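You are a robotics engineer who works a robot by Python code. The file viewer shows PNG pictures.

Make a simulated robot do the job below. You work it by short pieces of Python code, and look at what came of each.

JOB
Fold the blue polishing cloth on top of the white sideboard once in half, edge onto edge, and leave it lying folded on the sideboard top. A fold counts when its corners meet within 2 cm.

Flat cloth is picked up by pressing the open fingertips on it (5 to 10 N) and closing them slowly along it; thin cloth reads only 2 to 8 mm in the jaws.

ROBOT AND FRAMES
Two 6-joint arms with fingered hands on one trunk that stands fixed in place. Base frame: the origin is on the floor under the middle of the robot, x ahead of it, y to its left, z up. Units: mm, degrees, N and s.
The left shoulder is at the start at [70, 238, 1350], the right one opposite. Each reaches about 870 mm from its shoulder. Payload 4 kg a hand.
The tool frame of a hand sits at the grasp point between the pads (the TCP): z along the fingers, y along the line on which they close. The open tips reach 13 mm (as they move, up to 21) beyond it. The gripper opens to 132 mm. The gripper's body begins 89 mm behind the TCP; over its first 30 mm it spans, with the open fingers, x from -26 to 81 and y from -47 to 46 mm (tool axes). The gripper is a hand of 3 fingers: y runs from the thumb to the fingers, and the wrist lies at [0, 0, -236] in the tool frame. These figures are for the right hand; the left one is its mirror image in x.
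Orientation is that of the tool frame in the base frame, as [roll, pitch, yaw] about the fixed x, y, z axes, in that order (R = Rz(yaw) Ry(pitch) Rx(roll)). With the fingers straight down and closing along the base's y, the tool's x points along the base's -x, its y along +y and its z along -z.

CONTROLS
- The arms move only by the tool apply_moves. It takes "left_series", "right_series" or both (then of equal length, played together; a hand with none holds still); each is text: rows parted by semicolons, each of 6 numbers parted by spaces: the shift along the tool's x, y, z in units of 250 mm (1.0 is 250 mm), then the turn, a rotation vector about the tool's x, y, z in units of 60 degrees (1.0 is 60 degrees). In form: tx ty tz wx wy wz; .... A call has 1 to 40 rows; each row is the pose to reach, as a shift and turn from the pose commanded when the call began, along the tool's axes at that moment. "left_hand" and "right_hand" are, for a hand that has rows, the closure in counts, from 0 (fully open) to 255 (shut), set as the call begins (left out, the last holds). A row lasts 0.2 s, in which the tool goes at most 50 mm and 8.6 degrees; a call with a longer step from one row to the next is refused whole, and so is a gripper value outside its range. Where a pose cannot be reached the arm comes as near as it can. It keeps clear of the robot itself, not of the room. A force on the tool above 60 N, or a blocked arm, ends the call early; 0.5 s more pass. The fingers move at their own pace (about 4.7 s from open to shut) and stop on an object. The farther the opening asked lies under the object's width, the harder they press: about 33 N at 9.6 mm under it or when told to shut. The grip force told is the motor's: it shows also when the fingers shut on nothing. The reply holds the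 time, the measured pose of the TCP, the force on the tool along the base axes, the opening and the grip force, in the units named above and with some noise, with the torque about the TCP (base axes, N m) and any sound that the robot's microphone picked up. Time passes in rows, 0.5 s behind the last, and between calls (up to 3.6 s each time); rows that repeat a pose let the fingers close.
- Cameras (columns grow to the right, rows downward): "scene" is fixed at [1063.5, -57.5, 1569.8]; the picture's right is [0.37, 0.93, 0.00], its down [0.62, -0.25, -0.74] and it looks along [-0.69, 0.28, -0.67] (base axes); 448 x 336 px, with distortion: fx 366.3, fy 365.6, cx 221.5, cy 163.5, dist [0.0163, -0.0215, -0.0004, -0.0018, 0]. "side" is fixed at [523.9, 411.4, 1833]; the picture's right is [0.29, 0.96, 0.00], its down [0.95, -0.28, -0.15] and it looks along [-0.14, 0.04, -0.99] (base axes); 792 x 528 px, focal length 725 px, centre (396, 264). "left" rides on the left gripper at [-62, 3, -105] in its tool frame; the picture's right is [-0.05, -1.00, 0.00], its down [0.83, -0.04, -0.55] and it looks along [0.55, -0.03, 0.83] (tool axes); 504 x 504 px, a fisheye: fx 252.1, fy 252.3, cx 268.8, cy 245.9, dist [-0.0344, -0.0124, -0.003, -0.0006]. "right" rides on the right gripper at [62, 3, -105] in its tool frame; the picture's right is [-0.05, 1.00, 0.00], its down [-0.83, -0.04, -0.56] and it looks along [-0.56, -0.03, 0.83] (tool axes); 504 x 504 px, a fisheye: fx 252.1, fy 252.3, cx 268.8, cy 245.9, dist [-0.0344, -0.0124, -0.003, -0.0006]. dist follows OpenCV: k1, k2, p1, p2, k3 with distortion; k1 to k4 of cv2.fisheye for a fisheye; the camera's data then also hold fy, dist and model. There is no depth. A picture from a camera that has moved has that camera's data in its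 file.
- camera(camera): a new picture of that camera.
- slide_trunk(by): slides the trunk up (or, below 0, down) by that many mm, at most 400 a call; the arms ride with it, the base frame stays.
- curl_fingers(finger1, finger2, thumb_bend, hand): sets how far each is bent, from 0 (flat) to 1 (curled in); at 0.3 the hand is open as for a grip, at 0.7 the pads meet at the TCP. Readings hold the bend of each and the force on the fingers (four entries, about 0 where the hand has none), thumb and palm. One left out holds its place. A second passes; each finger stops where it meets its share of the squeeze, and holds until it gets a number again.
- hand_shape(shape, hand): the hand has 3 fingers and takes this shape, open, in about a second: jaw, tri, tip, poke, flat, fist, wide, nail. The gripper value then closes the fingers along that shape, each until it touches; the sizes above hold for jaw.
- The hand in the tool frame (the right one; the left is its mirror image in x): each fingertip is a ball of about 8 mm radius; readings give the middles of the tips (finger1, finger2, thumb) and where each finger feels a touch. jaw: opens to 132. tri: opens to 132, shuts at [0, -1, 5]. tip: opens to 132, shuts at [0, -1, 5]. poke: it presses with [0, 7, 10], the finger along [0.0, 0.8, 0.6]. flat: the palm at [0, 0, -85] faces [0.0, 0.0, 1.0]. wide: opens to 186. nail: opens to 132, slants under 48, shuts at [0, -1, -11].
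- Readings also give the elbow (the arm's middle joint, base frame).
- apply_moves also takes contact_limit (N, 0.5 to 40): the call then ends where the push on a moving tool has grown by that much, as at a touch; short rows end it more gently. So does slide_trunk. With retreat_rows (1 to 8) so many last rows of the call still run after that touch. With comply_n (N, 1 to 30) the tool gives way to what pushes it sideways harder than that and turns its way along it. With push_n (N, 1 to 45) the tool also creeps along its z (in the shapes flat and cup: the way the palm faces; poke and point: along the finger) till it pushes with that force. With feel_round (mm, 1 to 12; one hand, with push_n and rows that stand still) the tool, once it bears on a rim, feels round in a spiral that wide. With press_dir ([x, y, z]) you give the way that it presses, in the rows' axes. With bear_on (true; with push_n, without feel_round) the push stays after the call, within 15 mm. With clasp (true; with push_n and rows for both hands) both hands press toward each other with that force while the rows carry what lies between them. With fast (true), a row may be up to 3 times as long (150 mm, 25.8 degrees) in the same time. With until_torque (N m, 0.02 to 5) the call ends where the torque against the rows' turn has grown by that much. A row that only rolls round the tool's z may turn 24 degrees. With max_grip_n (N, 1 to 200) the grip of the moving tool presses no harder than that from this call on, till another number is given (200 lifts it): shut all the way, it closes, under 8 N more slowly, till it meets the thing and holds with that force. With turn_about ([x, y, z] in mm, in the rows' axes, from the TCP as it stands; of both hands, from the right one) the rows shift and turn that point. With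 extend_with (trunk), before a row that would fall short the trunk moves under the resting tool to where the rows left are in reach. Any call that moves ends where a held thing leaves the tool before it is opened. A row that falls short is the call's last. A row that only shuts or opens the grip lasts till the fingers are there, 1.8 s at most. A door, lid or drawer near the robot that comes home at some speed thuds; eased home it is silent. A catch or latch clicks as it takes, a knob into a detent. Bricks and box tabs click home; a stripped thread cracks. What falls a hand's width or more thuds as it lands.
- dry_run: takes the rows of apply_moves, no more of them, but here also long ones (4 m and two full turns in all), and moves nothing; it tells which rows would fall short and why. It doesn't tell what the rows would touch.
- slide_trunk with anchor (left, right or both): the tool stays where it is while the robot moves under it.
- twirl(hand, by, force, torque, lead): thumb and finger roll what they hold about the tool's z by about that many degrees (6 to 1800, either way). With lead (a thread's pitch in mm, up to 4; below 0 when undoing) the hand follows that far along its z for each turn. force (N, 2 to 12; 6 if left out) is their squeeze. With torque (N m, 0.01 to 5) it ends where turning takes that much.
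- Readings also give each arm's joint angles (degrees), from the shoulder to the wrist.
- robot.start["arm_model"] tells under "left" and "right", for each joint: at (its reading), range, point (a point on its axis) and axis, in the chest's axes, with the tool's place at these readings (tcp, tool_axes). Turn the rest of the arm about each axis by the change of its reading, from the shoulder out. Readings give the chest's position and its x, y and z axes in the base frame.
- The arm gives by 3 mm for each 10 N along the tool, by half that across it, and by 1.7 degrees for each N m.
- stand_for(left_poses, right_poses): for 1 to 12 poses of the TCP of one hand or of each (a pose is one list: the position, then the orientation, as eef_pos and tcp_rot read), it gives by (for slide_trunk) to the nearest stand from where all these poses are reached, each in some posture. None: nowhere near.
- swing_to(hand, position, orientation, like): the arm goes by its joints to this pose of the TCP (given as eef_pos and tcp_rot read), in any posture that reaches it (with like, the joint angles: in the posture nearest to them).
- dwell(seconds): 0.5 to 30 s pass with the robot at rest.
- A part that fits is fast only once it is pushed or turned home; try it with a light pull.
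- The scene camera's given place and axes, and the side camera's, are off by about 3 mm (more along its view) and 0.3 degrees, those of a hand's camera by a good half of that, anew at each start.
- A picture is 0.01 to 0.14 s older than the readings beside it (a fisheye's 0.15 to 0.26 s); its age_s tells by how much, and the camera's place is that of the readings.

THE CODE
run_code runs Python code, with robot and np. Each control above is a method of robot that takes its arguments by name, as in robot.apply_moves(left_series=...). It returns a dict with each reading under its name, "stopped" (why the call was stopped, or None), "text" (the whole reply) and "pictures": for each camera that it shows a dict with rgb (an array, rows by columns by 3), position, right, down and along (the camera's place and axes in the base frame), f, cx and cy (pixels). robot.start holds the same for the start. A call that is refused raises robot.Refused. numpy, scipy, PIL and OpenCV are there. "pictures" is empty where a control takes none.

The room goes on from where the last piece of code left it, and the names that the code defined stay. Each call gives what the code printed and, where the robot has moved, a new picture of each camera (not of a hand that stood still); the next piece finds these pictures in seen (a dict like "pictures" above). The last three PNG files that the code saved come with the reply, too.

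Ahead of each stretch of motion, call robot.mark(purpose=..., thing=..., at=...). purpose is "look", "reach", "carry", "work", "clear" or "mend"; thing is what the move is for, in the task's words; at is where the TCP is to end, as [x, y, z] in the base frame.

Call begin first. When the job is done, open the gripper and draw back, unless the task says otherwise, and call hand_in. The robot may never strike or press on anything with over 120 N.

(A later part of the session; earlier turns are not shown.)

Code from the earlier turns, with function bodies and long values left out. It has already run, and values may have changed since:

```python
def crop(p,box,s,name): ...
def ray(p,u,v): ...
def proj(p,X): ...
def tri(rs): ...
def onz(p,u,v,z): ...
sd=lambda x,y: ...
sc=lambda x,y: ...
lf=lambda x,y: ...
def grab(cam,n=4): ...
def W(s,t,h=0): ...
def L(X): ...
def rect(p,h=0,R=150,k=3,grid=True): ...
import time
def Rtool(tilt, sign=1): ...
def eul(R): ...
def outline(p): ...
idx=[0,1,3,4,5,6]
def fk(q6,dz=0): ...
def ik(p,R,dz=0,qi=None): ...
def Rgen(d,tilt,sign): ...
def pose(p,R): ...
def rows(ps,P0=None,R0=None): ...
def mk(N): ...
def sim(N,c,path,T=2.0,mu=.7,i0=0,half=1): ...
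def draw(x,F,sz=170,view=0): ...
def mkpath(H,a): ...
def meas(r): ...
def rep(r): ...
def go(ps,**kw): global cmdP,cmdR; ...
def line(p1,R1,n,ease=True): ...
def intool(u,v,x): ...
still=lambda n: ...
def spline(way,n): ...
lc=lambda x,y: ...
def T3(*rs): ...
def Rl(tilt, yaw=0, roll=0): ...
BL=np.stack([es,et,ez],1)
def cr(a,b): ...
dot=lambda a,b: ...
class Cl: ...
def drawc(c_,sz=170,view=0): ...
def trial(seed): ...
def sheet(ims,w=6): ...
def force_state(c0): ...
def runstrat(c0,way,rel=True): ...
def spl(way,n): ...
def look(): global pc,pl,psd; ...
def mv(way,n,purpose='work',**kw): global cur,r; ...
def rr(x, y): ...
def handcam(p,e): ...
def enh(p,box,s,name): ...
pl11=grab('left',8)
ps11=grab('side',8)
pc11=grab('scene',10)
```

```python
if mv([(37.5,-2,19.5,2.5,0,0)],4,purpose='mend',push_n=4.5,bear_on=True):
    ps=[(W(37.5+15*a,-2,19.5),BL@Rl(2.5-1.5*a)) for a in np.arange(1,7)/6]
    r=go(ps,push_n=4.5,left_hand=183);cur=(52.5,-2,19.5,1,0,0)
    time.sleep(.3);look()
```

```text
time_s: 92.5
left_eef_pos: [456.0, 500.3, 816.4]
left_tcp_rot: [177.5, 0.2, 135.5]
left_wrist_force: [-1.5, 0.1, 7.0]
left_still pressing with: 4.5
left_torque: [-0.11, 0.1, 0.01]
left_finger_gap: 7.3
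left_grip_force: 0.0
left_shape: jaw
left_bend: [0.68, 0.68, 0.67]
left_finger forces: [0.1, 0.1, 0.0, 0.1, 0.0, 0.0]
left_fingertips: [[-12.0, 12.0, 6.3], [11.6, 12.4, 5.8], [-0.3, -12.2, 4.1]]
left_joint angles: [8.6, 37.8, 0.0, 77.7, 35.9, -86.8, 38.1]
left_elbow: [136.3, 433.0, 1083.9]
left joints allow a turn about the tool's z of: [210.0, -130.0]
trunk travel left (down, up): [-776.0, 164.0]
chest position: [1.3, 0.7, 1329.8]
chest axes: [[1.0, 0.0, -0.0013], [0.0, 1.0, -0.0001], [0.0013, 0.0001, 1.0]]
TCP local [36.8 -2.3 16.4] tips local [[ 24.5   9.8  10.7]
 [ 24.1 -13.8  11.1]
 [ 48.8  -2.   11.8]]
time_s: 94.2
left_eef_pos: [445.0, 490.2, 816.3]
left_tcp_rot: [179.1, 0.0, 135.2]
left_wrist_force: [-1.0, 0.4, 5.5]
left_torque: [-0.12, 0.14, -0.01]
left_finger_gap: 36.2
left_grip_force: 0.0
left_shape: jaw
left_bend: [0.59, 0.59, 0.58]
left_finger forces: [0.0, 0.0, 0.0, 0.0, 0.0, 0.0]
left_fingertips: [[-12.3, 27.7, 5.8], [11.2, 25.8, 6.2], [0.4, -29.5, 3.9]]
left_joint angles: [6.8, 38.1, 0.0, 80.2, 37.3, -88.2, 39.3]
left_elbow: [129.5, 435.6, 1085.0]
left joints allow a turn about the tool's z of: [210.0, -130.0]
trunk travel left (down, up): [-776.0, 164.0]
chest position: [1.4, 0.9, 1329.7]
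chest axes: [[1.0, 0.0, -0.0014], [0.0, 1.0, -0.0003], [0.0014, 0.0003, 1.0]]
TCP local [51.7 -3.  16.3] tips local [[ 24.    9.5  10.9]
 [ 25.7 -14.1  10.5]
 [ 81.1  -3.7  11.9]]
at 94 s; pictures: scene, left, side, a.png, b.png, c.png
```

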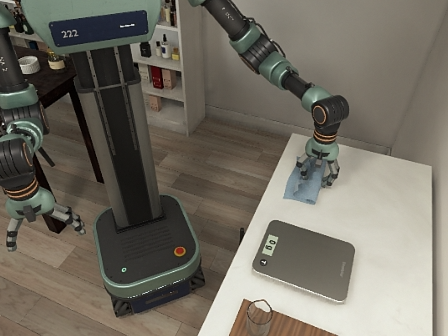

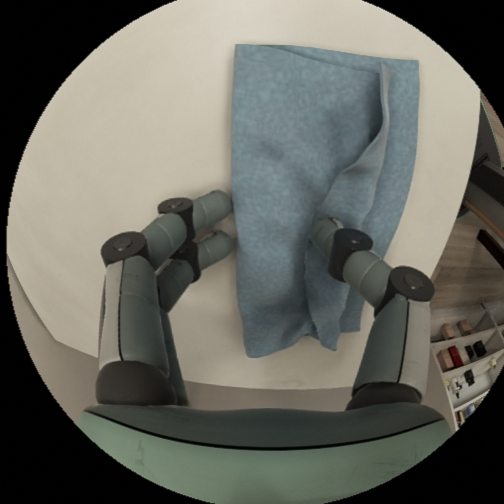

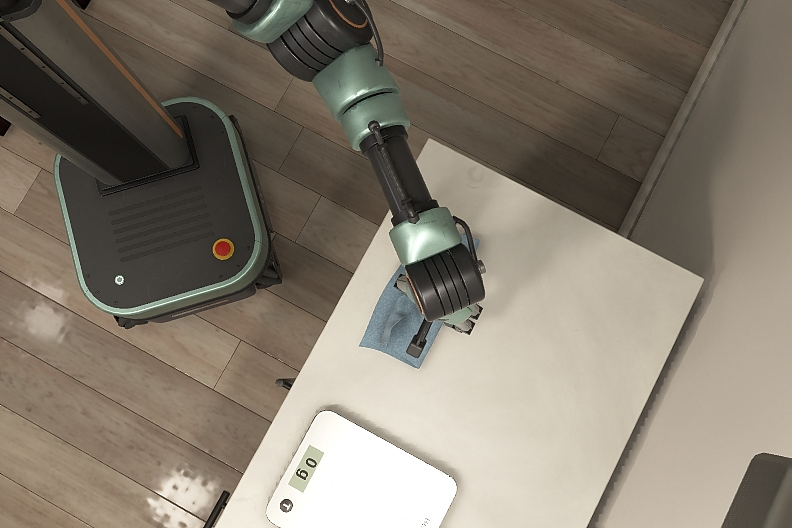

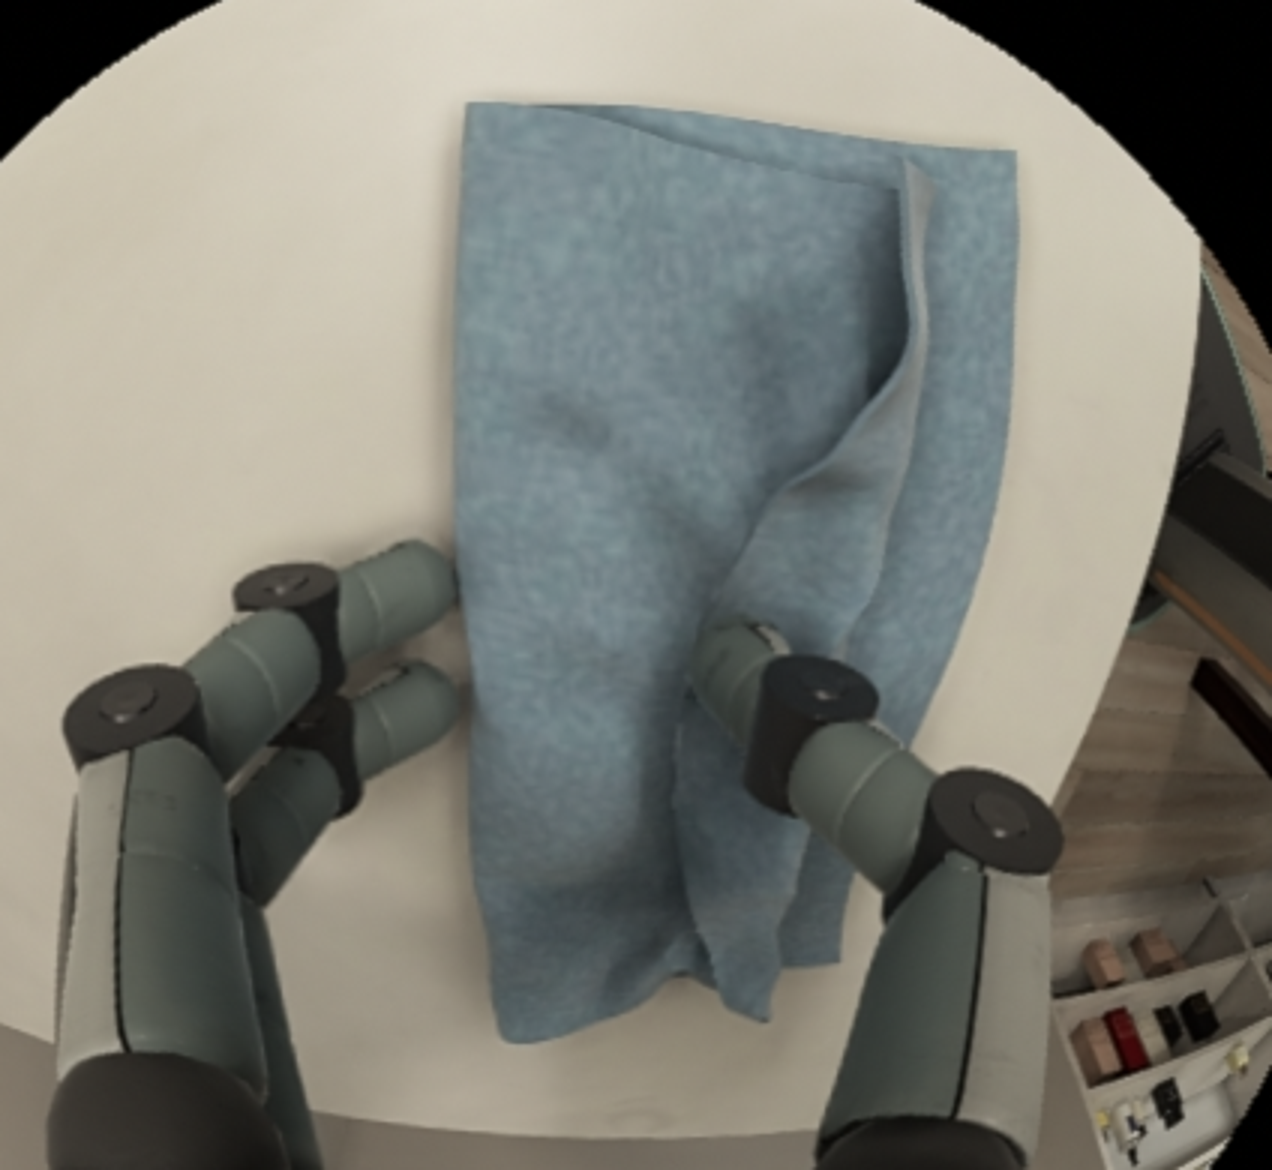

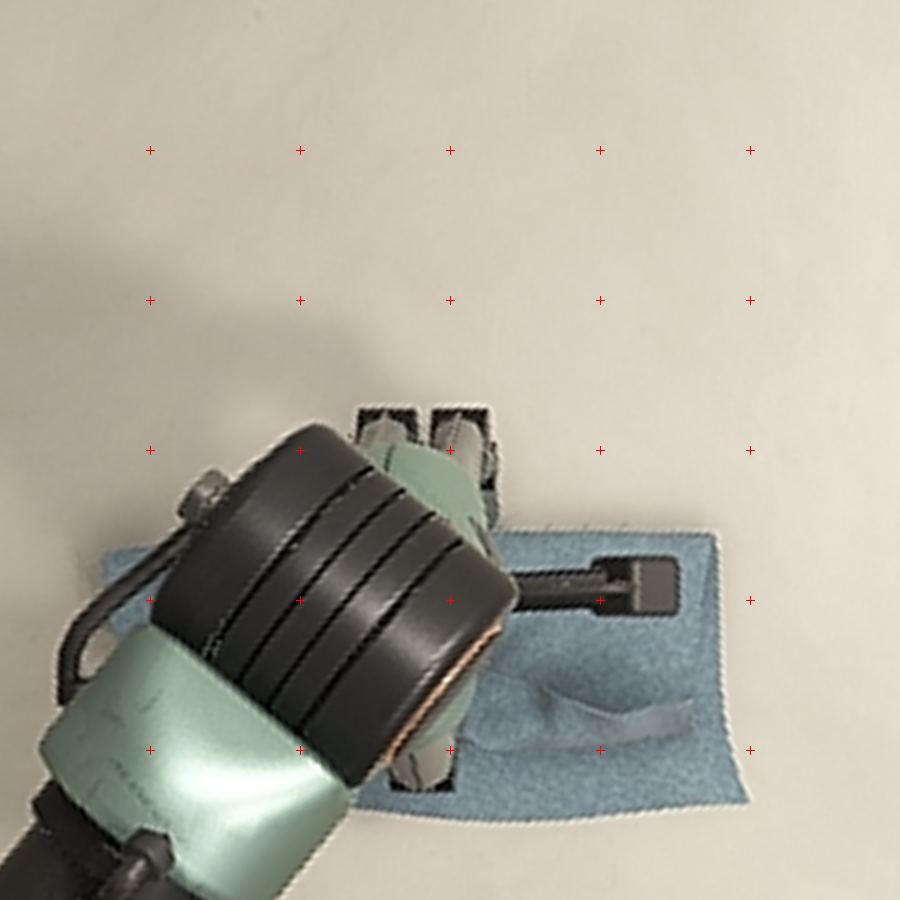

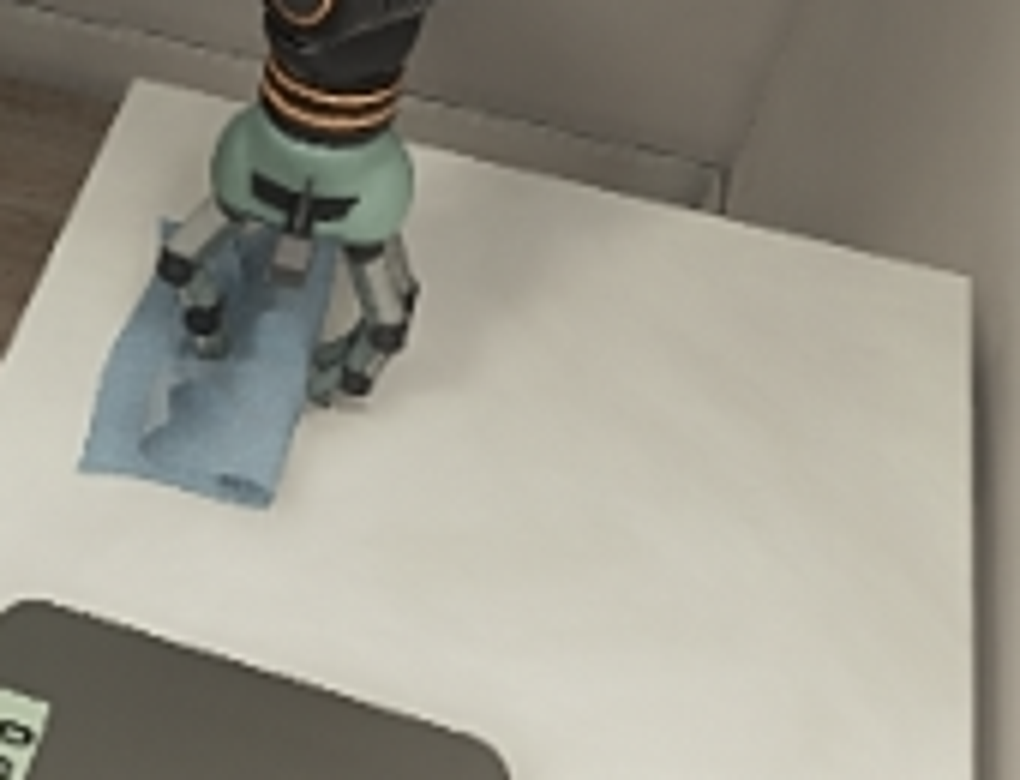

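```python
def thumbpose(s,t,h,tilt,yaw,tip=(0,-29,4)):
    R=Rl(tilt,yaw,0);return tuple(np.array([s,t,h])-R@np.array(tip))+(tilt,yaw,0)
for dz in (-20,40):
  for tilt,yaw in ((28,75),(22,90),(30,60)):
    q=np.array(r['left_joint angles'])[idx]
    for s,t,h in [(80,65,55),(80,65,14),(84,0,14),(84,-105,14)]:
        w=thumbpose(s,t,h,tilt,yaw)
        q,e,el=ik(W(*w[:3]),BL@Rl(*w[3:]),dz,q);print(dz,tilt,yaw,(s,t,h),q,round(e,1),el)
# flap edge heights from the two earlier views
for a,b in (((531,205),(625,637)),((497,322),(545,598))):
    print(T3(ray(pl11,*lc(*a)),rr(*b)))
```

```text
-20 28 75 (80, 65, 55) [  20.1   15.8   80.5  -11.6 -112.5  110.2] 0.0 [ 203.7  325.1 1049.7]
-20 28 75 (80, 65, 14) [  19.7   14.5   73.7  -12.2 -105.7  112.1] 0.0 [ 202.8  318.1 1047.2]
-20 28 75 (84, 0, 14) [  10.6   23.    83.    -3.  -106.4  113.2] 0.0 [ 153.3  363.4 1044.7]
-20 28 75 (84, -105, 14) [  -4.5   40.6   90.7   16.4 -100.4  119.7] 0.0 [  80.7  446.5 1084.1]
-20 22 90 (80, 65, 55) [  20.9   20.    79.1    1.1 -114.6  126.4] 0.0 [ 205.   347.8 1058.5]
-20 22 90 (80, 65, 14) [  20.6   18.4   72.5   -0.2 -107.7  126.8] 0.0 [ 204.6  339.3 1054.9]
-20 22 90 (84, 0, 14) [  11.3   27.3   81.1    9.7 -107.6  128.4] 0.0 [ 155.   385.  1055.7]
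-20 22 90 (84, -105, 14) [ -4.   44.8  87.6  29.1 -99.6 133.4] 0.0 [  83.7  464.  1100.3]
-20 30 60 (80, 65, 55) [  16.2   14.4   85.9  -16.4 -107.8   96.5] 0.0 [ 185.1  317.8 1039.4]
-20 30 60 (80, 65, 14) [  15.7   13.1   79.3  -17.1 -101.1   98.8] 0.0 [ 183.2  310.8 1036.8]
-20 30 60 (84, 0, 14) [   6.6   22.    88.1   -7.6 -101.6  100.6] 0.0 [ 133.7  358.4 1037.5]
-20 30 60 (84, -105, 14) [ -8.9  40.8  95.6  12.1 -95.4 109.1] 0.0 [  62.   447.5 1084.8]
40 28 75 (80, 65, 55) [  20.    13.9   70.1  -12.6 -102.3  113. ] 0.0 [ 204.2  314.9 1106.9]
40 28 75 (80, 65, 14) [ 21.3  12.6  60.8 -13.6 -94.7 115. ] 0.0 [ 211.5  308.  1108.7]
40 28 75 (84, 0, 14) [ 11.8  19.7  71.3  -6.1 -95.9 114.3] 0.0 [ 161.   346.2 1100. ]
40 28 75 (84, -105, 14) [ -1.7  33.6  79.5   9.  -91.9 116.7] 0.0 [  91.6  415.4 1121.4]
40 22 90 (80, 65, 55) [  20.8   17.7   68.9   -0.9 -104.3  127.1] 0.0 [ 206.1  335.3 1114.2]
40 22 90 (80, 65, 14) [ 22.2  16.1  59.7  -2.4 -96.4 127.6] 0.0 [ 213.7  327.  1115.3]
40 22 90 (84, 0, 14) [ 12.7  23.5  69.5   5.6 -97.3 127.4] 0.0 [ 163.8  365.7 1109. ]
40 22 90 (84, -105, 14) [ -0.8  37.3  76.5  20.8 -92.1 128.8] 0.0 [  96.1  432.1 1133.7]
40 30 60 (80, 65, 55) [ 15.8  12.5  75.8 -17.5 -97.9 100. ] 0.0 [ 184.   307.7 1096.4]
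40 30 60 (80, 65, 14) [ 16.9  11.4  67.  -18.5 -90.6 102.5] 0.0 [ 189.8  301.1 1097.2]
40 30 60 (84, 0, 14) [  7.7  18.7  76.7 -10.8 -91.3 102.3] 0.0 [ 140.   340.8 1092.3]
40 30 60 (84, -105, 14) [ -6.1  33.3  84.5   4.5 -86.9 106.1] 0.0 [  71.1  414.  1119.6]
(array([61.9, 58.4, 19.4]), [0.8, 0.8])
(array([49.4, 30.3,  8. ]), [1.7, 1.7])
at 94 s; pictures: none, as the robot has not moved
```

```python
v3=handcam([456.1,501.1,817.5],[-179.9,0,135.5])
poly=np.array([(509,94),(521,150),(533,195),(520,260),(497,320),(480,370),(468,420),(460,470),(467,550),(468,630),(505,705),(515,760)],float)
dense=np.concatenate([np.linspace(poly[i],poly[i+1],20) for i in range(len(poly)-1)])
for px in [(777,125),(790,310),(745,400),(705,450),(672,480),(640,550),(618,610),(590,800),(605,880),(640,945)]:
    best=min((T3(ray(v3,*lc(*px)),ray(pl11,*lc(*d))) for d in dense),key=lambda a:a[1][0]);print(px,best)
for px in [(1016,150),(839,962),(467,102)]: print(L(onz(pl,*lc(*px),800.5)))
for px in [(929,114),(792,957),(354,108)]: print(L(onz(v3,*lc(*px),800.5)))
```

```text
(777, 125) (array([57.6, 83.5, 24.3]), [0.1, 0.1])
(790, 310) (array([62.2, 56.8, 21.1]), [0.1, 0.1])
(745, 400) (array([58.3, 42.8, 17.6]), [0.2, 0.2])
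(705, 450) (array([53.9, 33.7, 14.7]), [0.1, 0.1])
(672, 480) (array([50.1, 27.5, 10.9]), [0.1, 0.1])
(640, 550) (array([46.3, 15.7, 10.9]), [0.1, 0.1])
(618, 610) (array([43.6,  4.7, 10.7]), [0.0, 0.0])
(590, 800) (array([ 42. , -37.9,   8.7]), [0.1, 0.1])
(605, 880) (array([ 45.9, -52.8,  16.4]), [0.1, 0.1])
(640, 945) (array([ 56.2, -77.5,  13.8]), [0.0, 0.0])
[124.2  99.    0.5]
[ 131.7 -101.     0.5]
[31.7 89.   0.5]
[ 90.8 100.    0.5]
[ 102.5 -100.9    0.5]
[-2.5 89.2  0.5]
at 94 s; pictures: none, as the robot has not moved
```

```python
tipT=(0,-32,4)
def tp(s,t,h,tilt,yaw): return thumbpose(s,t,h,tilt,yaw,tipT)
ok=mv([(52,2,42,3,5,0),tp(80,48,48,20,45),tp(82,66,34,31,70),tp(85,64,17,33,75)],18,purpose='mend',left_hand=166)
if ok:
    time.sleep(.3);look()
```

```text
time_s: 98.3
left_eef_pos: [457.1, 442.6, 832.5]
left_tcp_rot: [147.1, 0.2, -149.3]
left_wrist_force: [0.6, 0.4, 0.2]
left_torque: [-0.03, 0.03, 0.01]
left_finger_gap: 44.3
left_grip_force: 0.1
left_shape: jaw
left_bend: [0.56, 0.56, 0.57]
left_finger forces: [0.1, 0.0, 0.1, 0.0, 0.0, 0.0]
left_fingertips: [[-11.6, 30.9, 6.0], [11.9, 30.7, 5.7], [0.2, -31.8, 4.9]]
left_joint angles: [19.8, 12.1, 0.0, 73.0, -19.0, -106.8, 111.8]
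left_elbow: [201.1, 305.4, 1047.3]
left joints allow a turn about the tool's z of: [280.0, -60.0]
trunk travel left (down, up): [-776.0, 164.0]
chest position: [3.4, 0.1, 1328.6]
chest axes: [[1.0, 0.0, -0.0021], [0.0, 1.0, -0.0002], [0.0021, 0.0002, 1.0]]
TCP local [77.2 38.9 32.5] tips local [[58.5 13.6 44.3]
 [81.3  7.9 44.3]
 [83.5 62.1 11.1]]
at 98 s; pictures: scene, left, side, a.png, b.png, c.png
```

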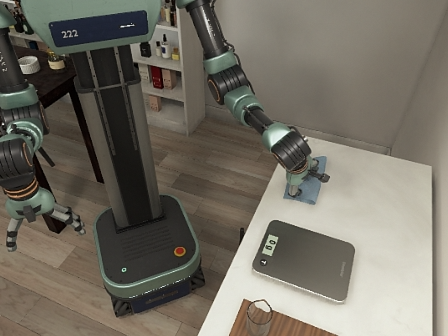

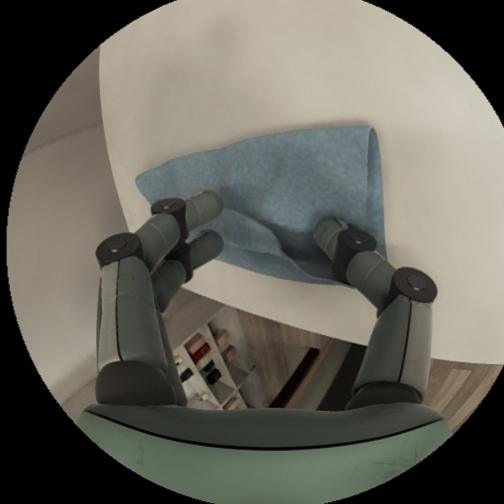

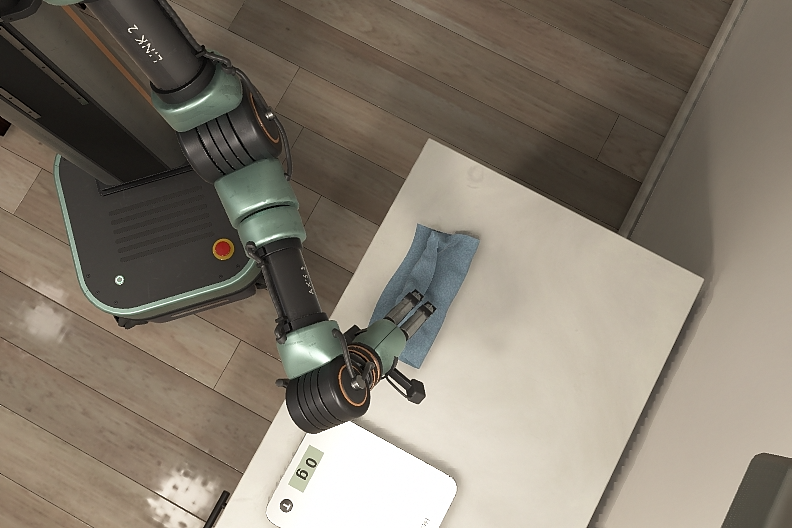

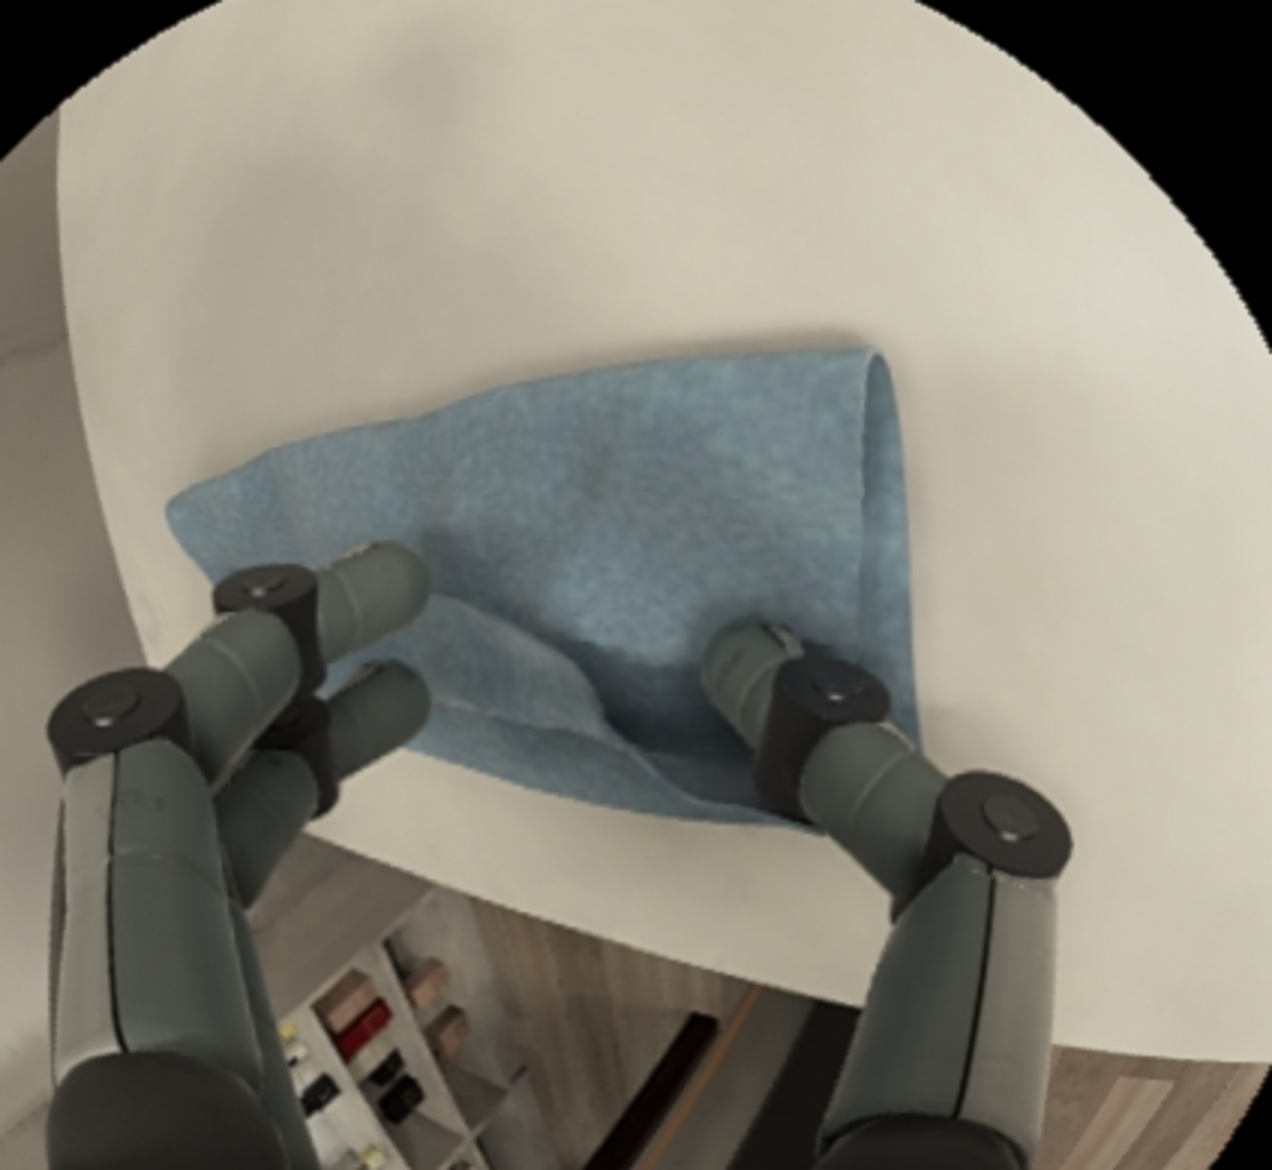

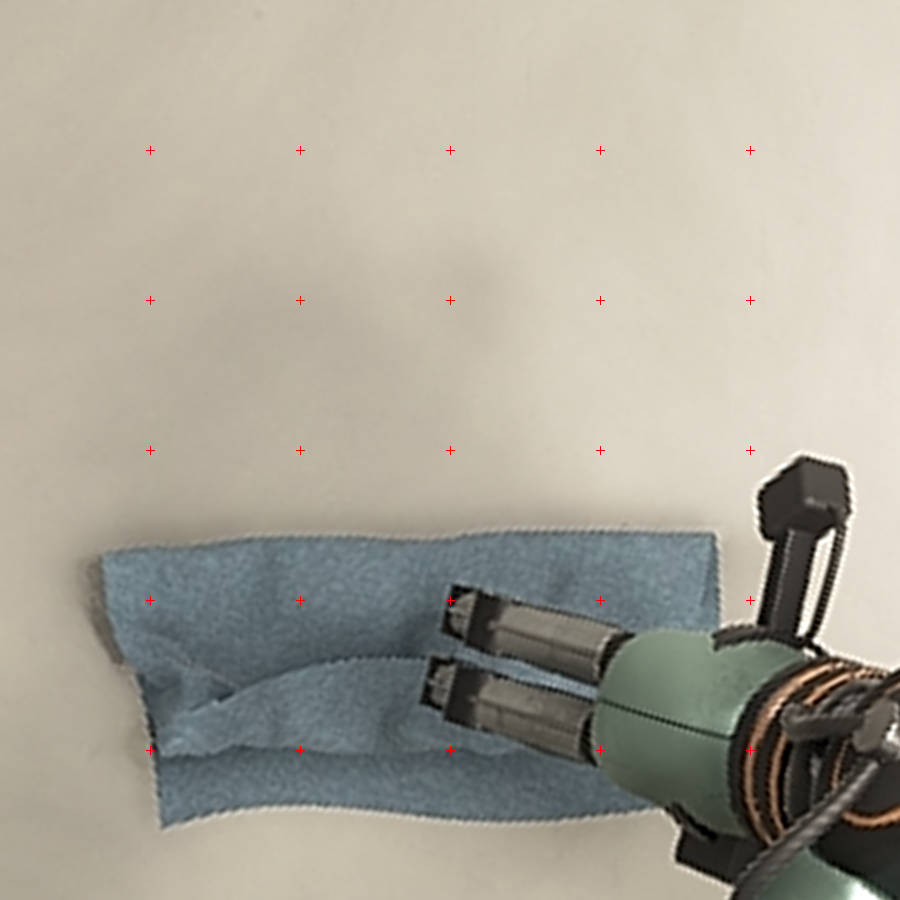

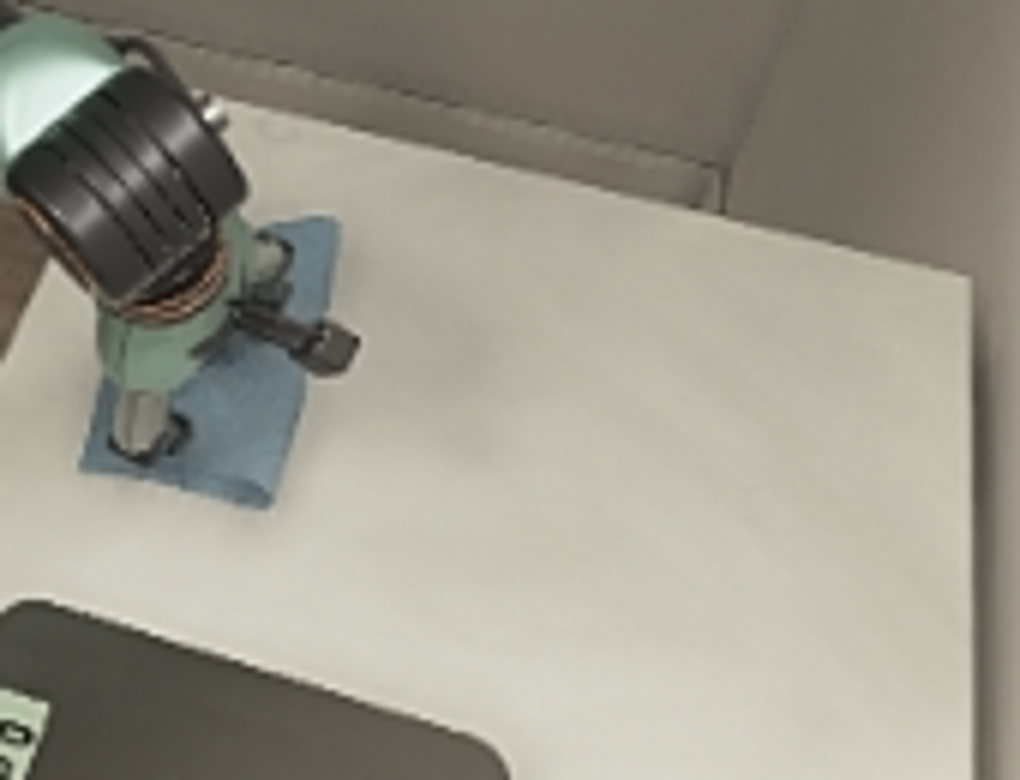

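```python
if mv([tp(87,59,19.3,33,75),tp(92,42,19.3,33,75),tp(92,0,19.3,33,75)],12,purpose='mend'):
    time.sleep(.3);look()
```

```text
time_s: 101.0
left_eef_pos: [406.0, 480.8, 835.1]
left_tcp_rot: [147.1, 0.2, -149.4]
left_wrist_force: [0.5, -0.2, 0.7]
left_torque: [-0.02, -0.04, 0.02]
left_finger_gap: 44.0
left_grip_force: 0.1
left_shape: jaw
left_bend: [0.56, 0.56, 0.57]
left_finger forces: [0.0, 0.0, 0.0, 0.1, 0.1, 0.0]
left_fingertips: [[-11.6, 30.9, 6.0], [11.9, 30.7, 5.7], [0.2, -31.8, 4.9]]
left_joint angles: [10.2, 20.2, 0.0, 83.8, -10.4, -108.6, 112.4]
left_elbow: [153.6, 351.5, 1040.6]
left joints allow a turn about the tool's z of: [280.0, -60.0]
trunk travel left (down, up): [-776.0, 164.0]
chest position: [3.1, 0.6, 1328.6]
chest axes: [[1.0, 0.0, -0.0019], [0.0, 1.0, -0.0006], [0.0019, 0.0006, 1.0]]
TCP local [ 85.7 -24.3  35.1] tips local [[ 66.9 -49.6  46.9]
 [ 89.7 -55.3  46.9]
 [ 92.   -1.2  13.7]]
at 101 s; pictures: scene, left, side, a.png, b.png, c.png
```

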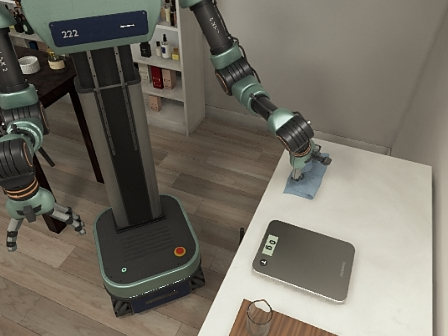

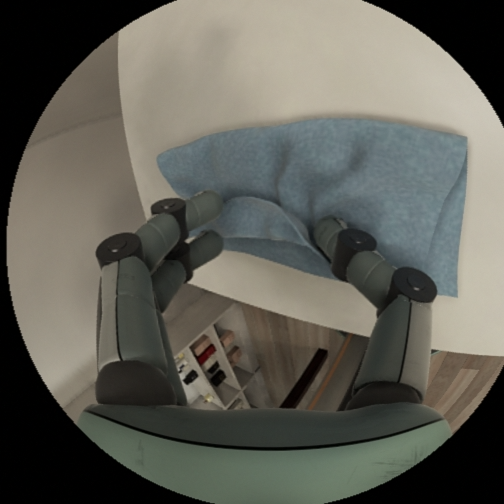

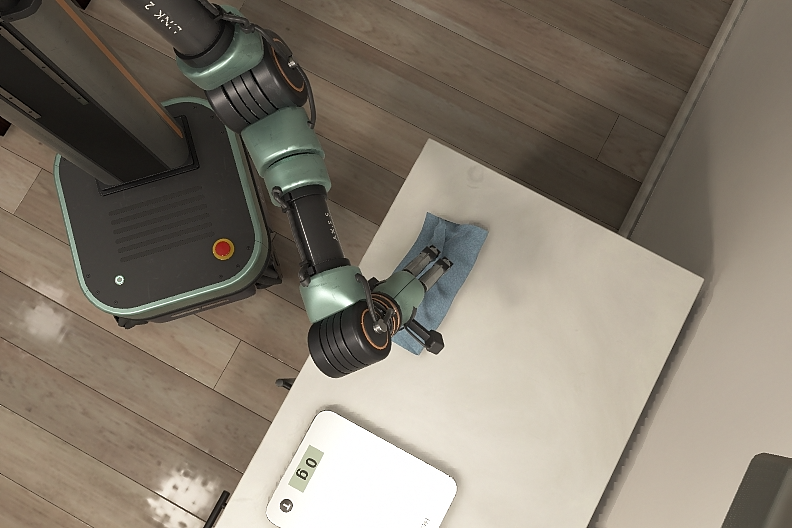

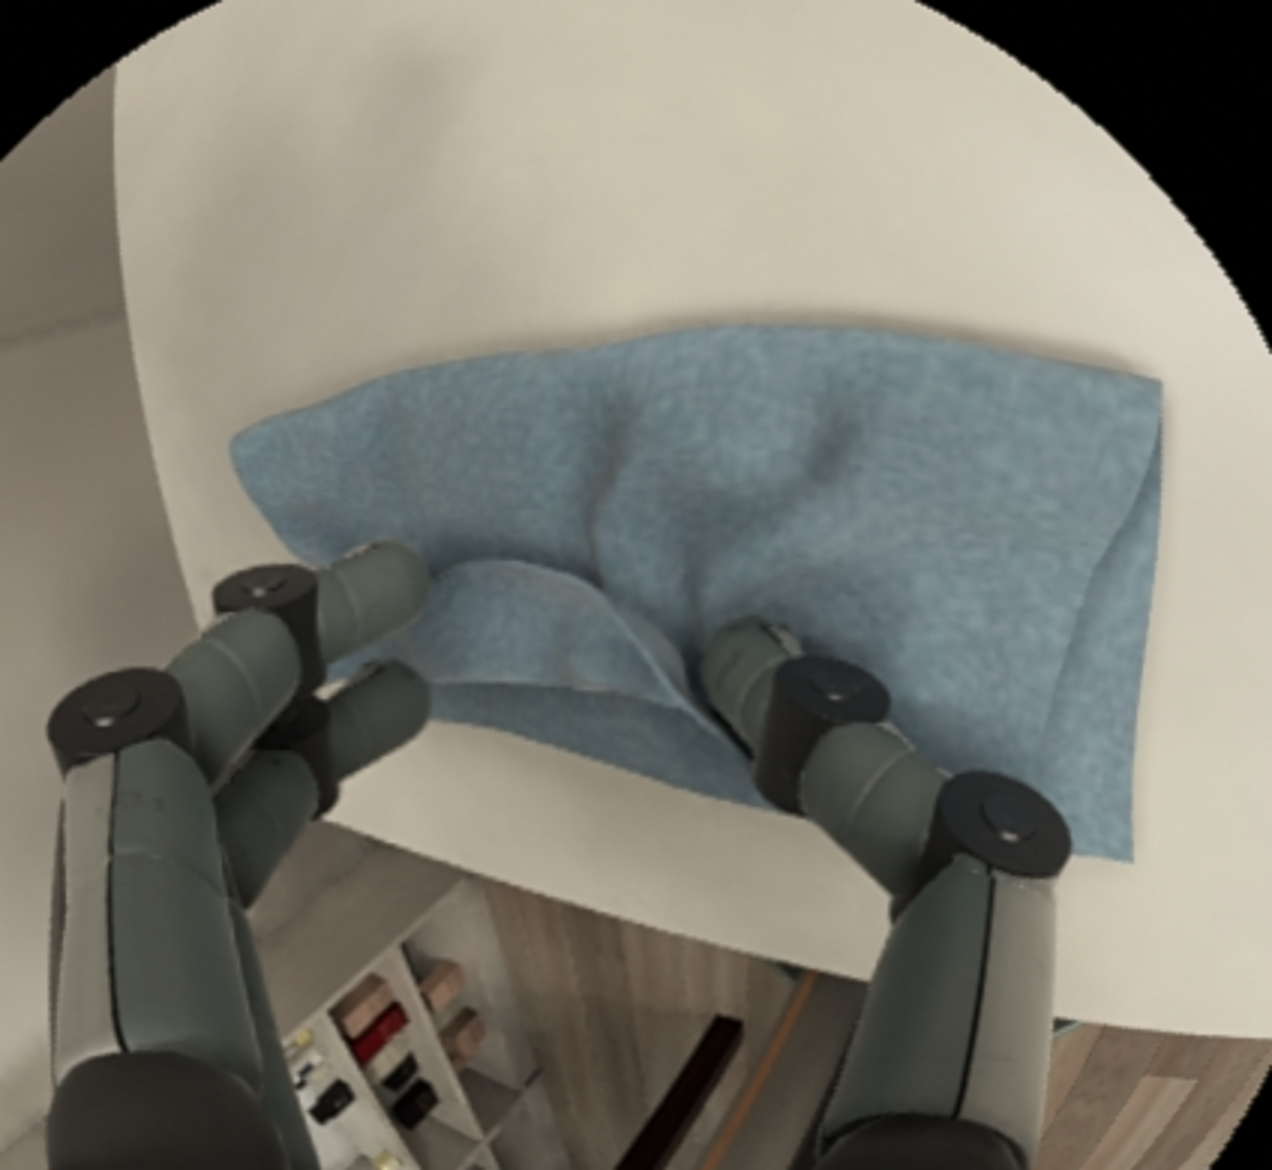

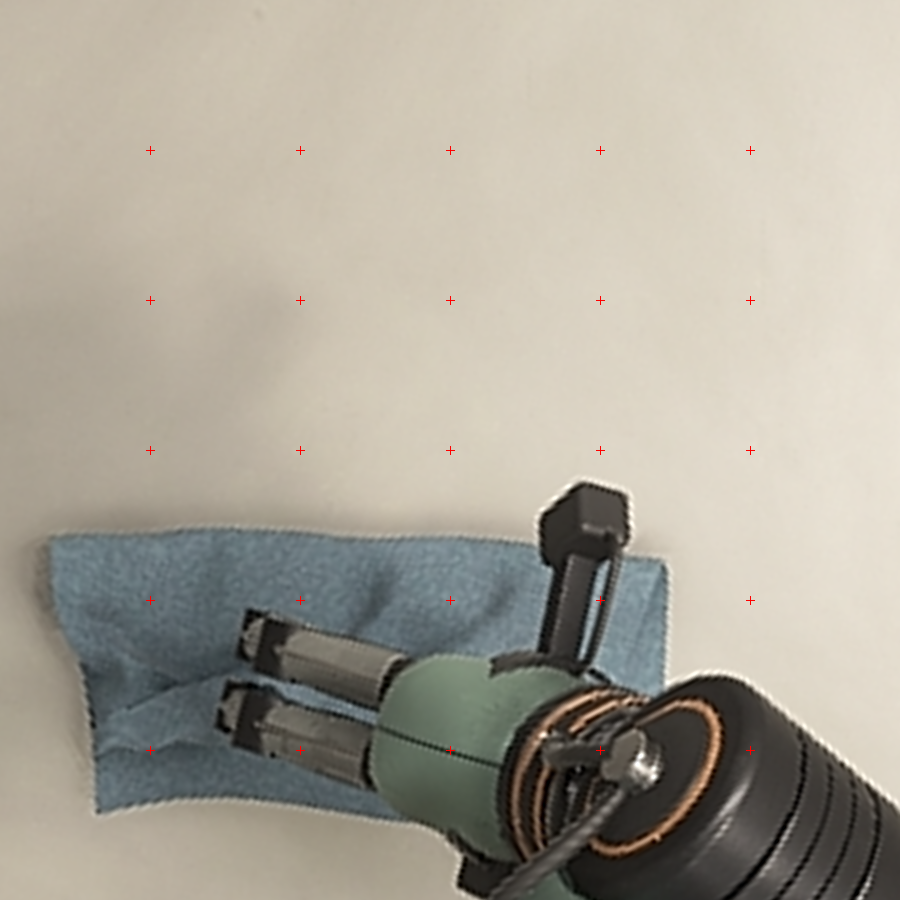

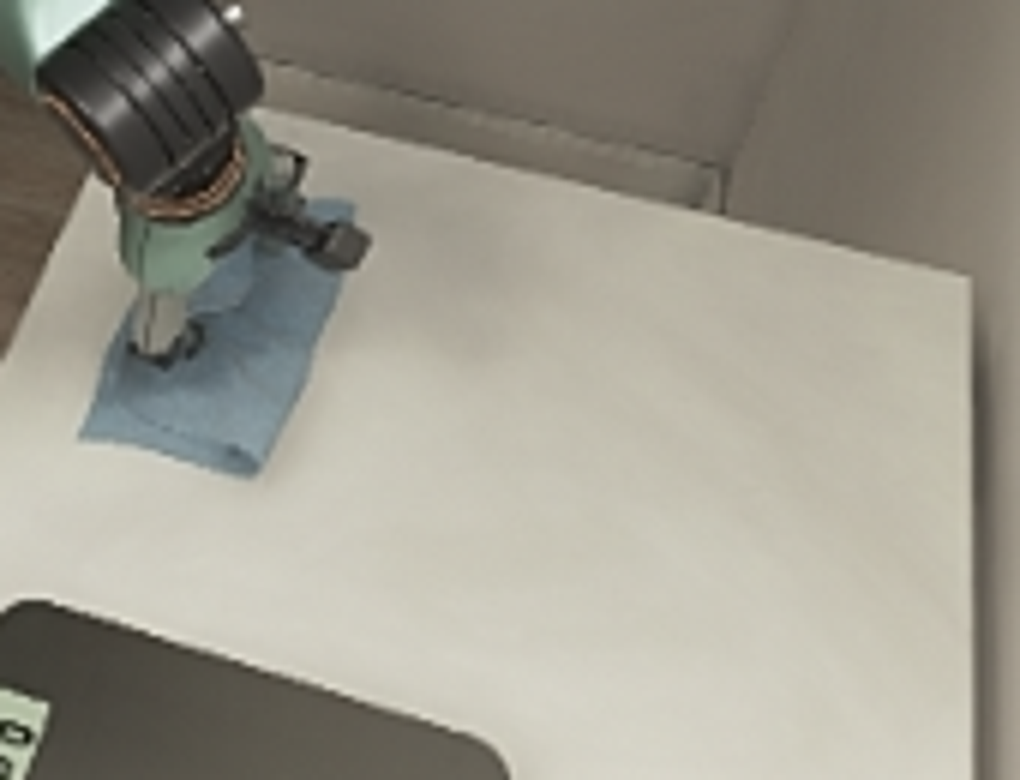

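```python
if mv([tp(90,-15,21,33,75),tp(88,-55,21,33,75)],9,purpose='mend'):
    time.sleep(.3);look()
```

```text
time_s: 103.1
left_eef_pos: [371.5, 521.6, 836.7]
left_tcp_rot: [147.2, 0.2, -149.4]
left_wrist_force: [-0.1, -0.7, -0.7]
left_torque: [-0.01, 0.01, 0.0]
left_finger_gap: 44.0
left_grip_force: 0.0
left_shape: jaw
left_bend: [0.56, 0.56, 0.57]
left_finger forces: [0.0, 0.0, 0.1, 0.0, 0.1, 0.0]
left_fingertips: [[-11.6, 30.9, 6.0], [11.9, 30.7, 5.7], [0.2, -31.8, 4.9]]
left_joint angles: [3.5, 28.9, 0.0, 88.3, -0.8, -107.2, 114.8]
left_elbow: [114.1, 389.7, 1049.9]
left joints allow a turn about the tool's z of: [280.0, -50.0]
trunk travel left (down, up): [-776.0, 164.0]
chest position: [2.3, 0.6, 1330.2]
chest axes: [[1.0, 0.0, -0.0018], [0.0, 1.0, -0.0007], [0.0018, 0.0007, 1.0]]
TCP local [ 80.6 -77.5  36.7] tips local [[  61.9 -102.8   48.4]
 [  84.7 -108.5   48.5]
 [  87.   -54.3   15.4]]
at 103 s; pictures: scene, left, side, a.png, b.png, c.png
```

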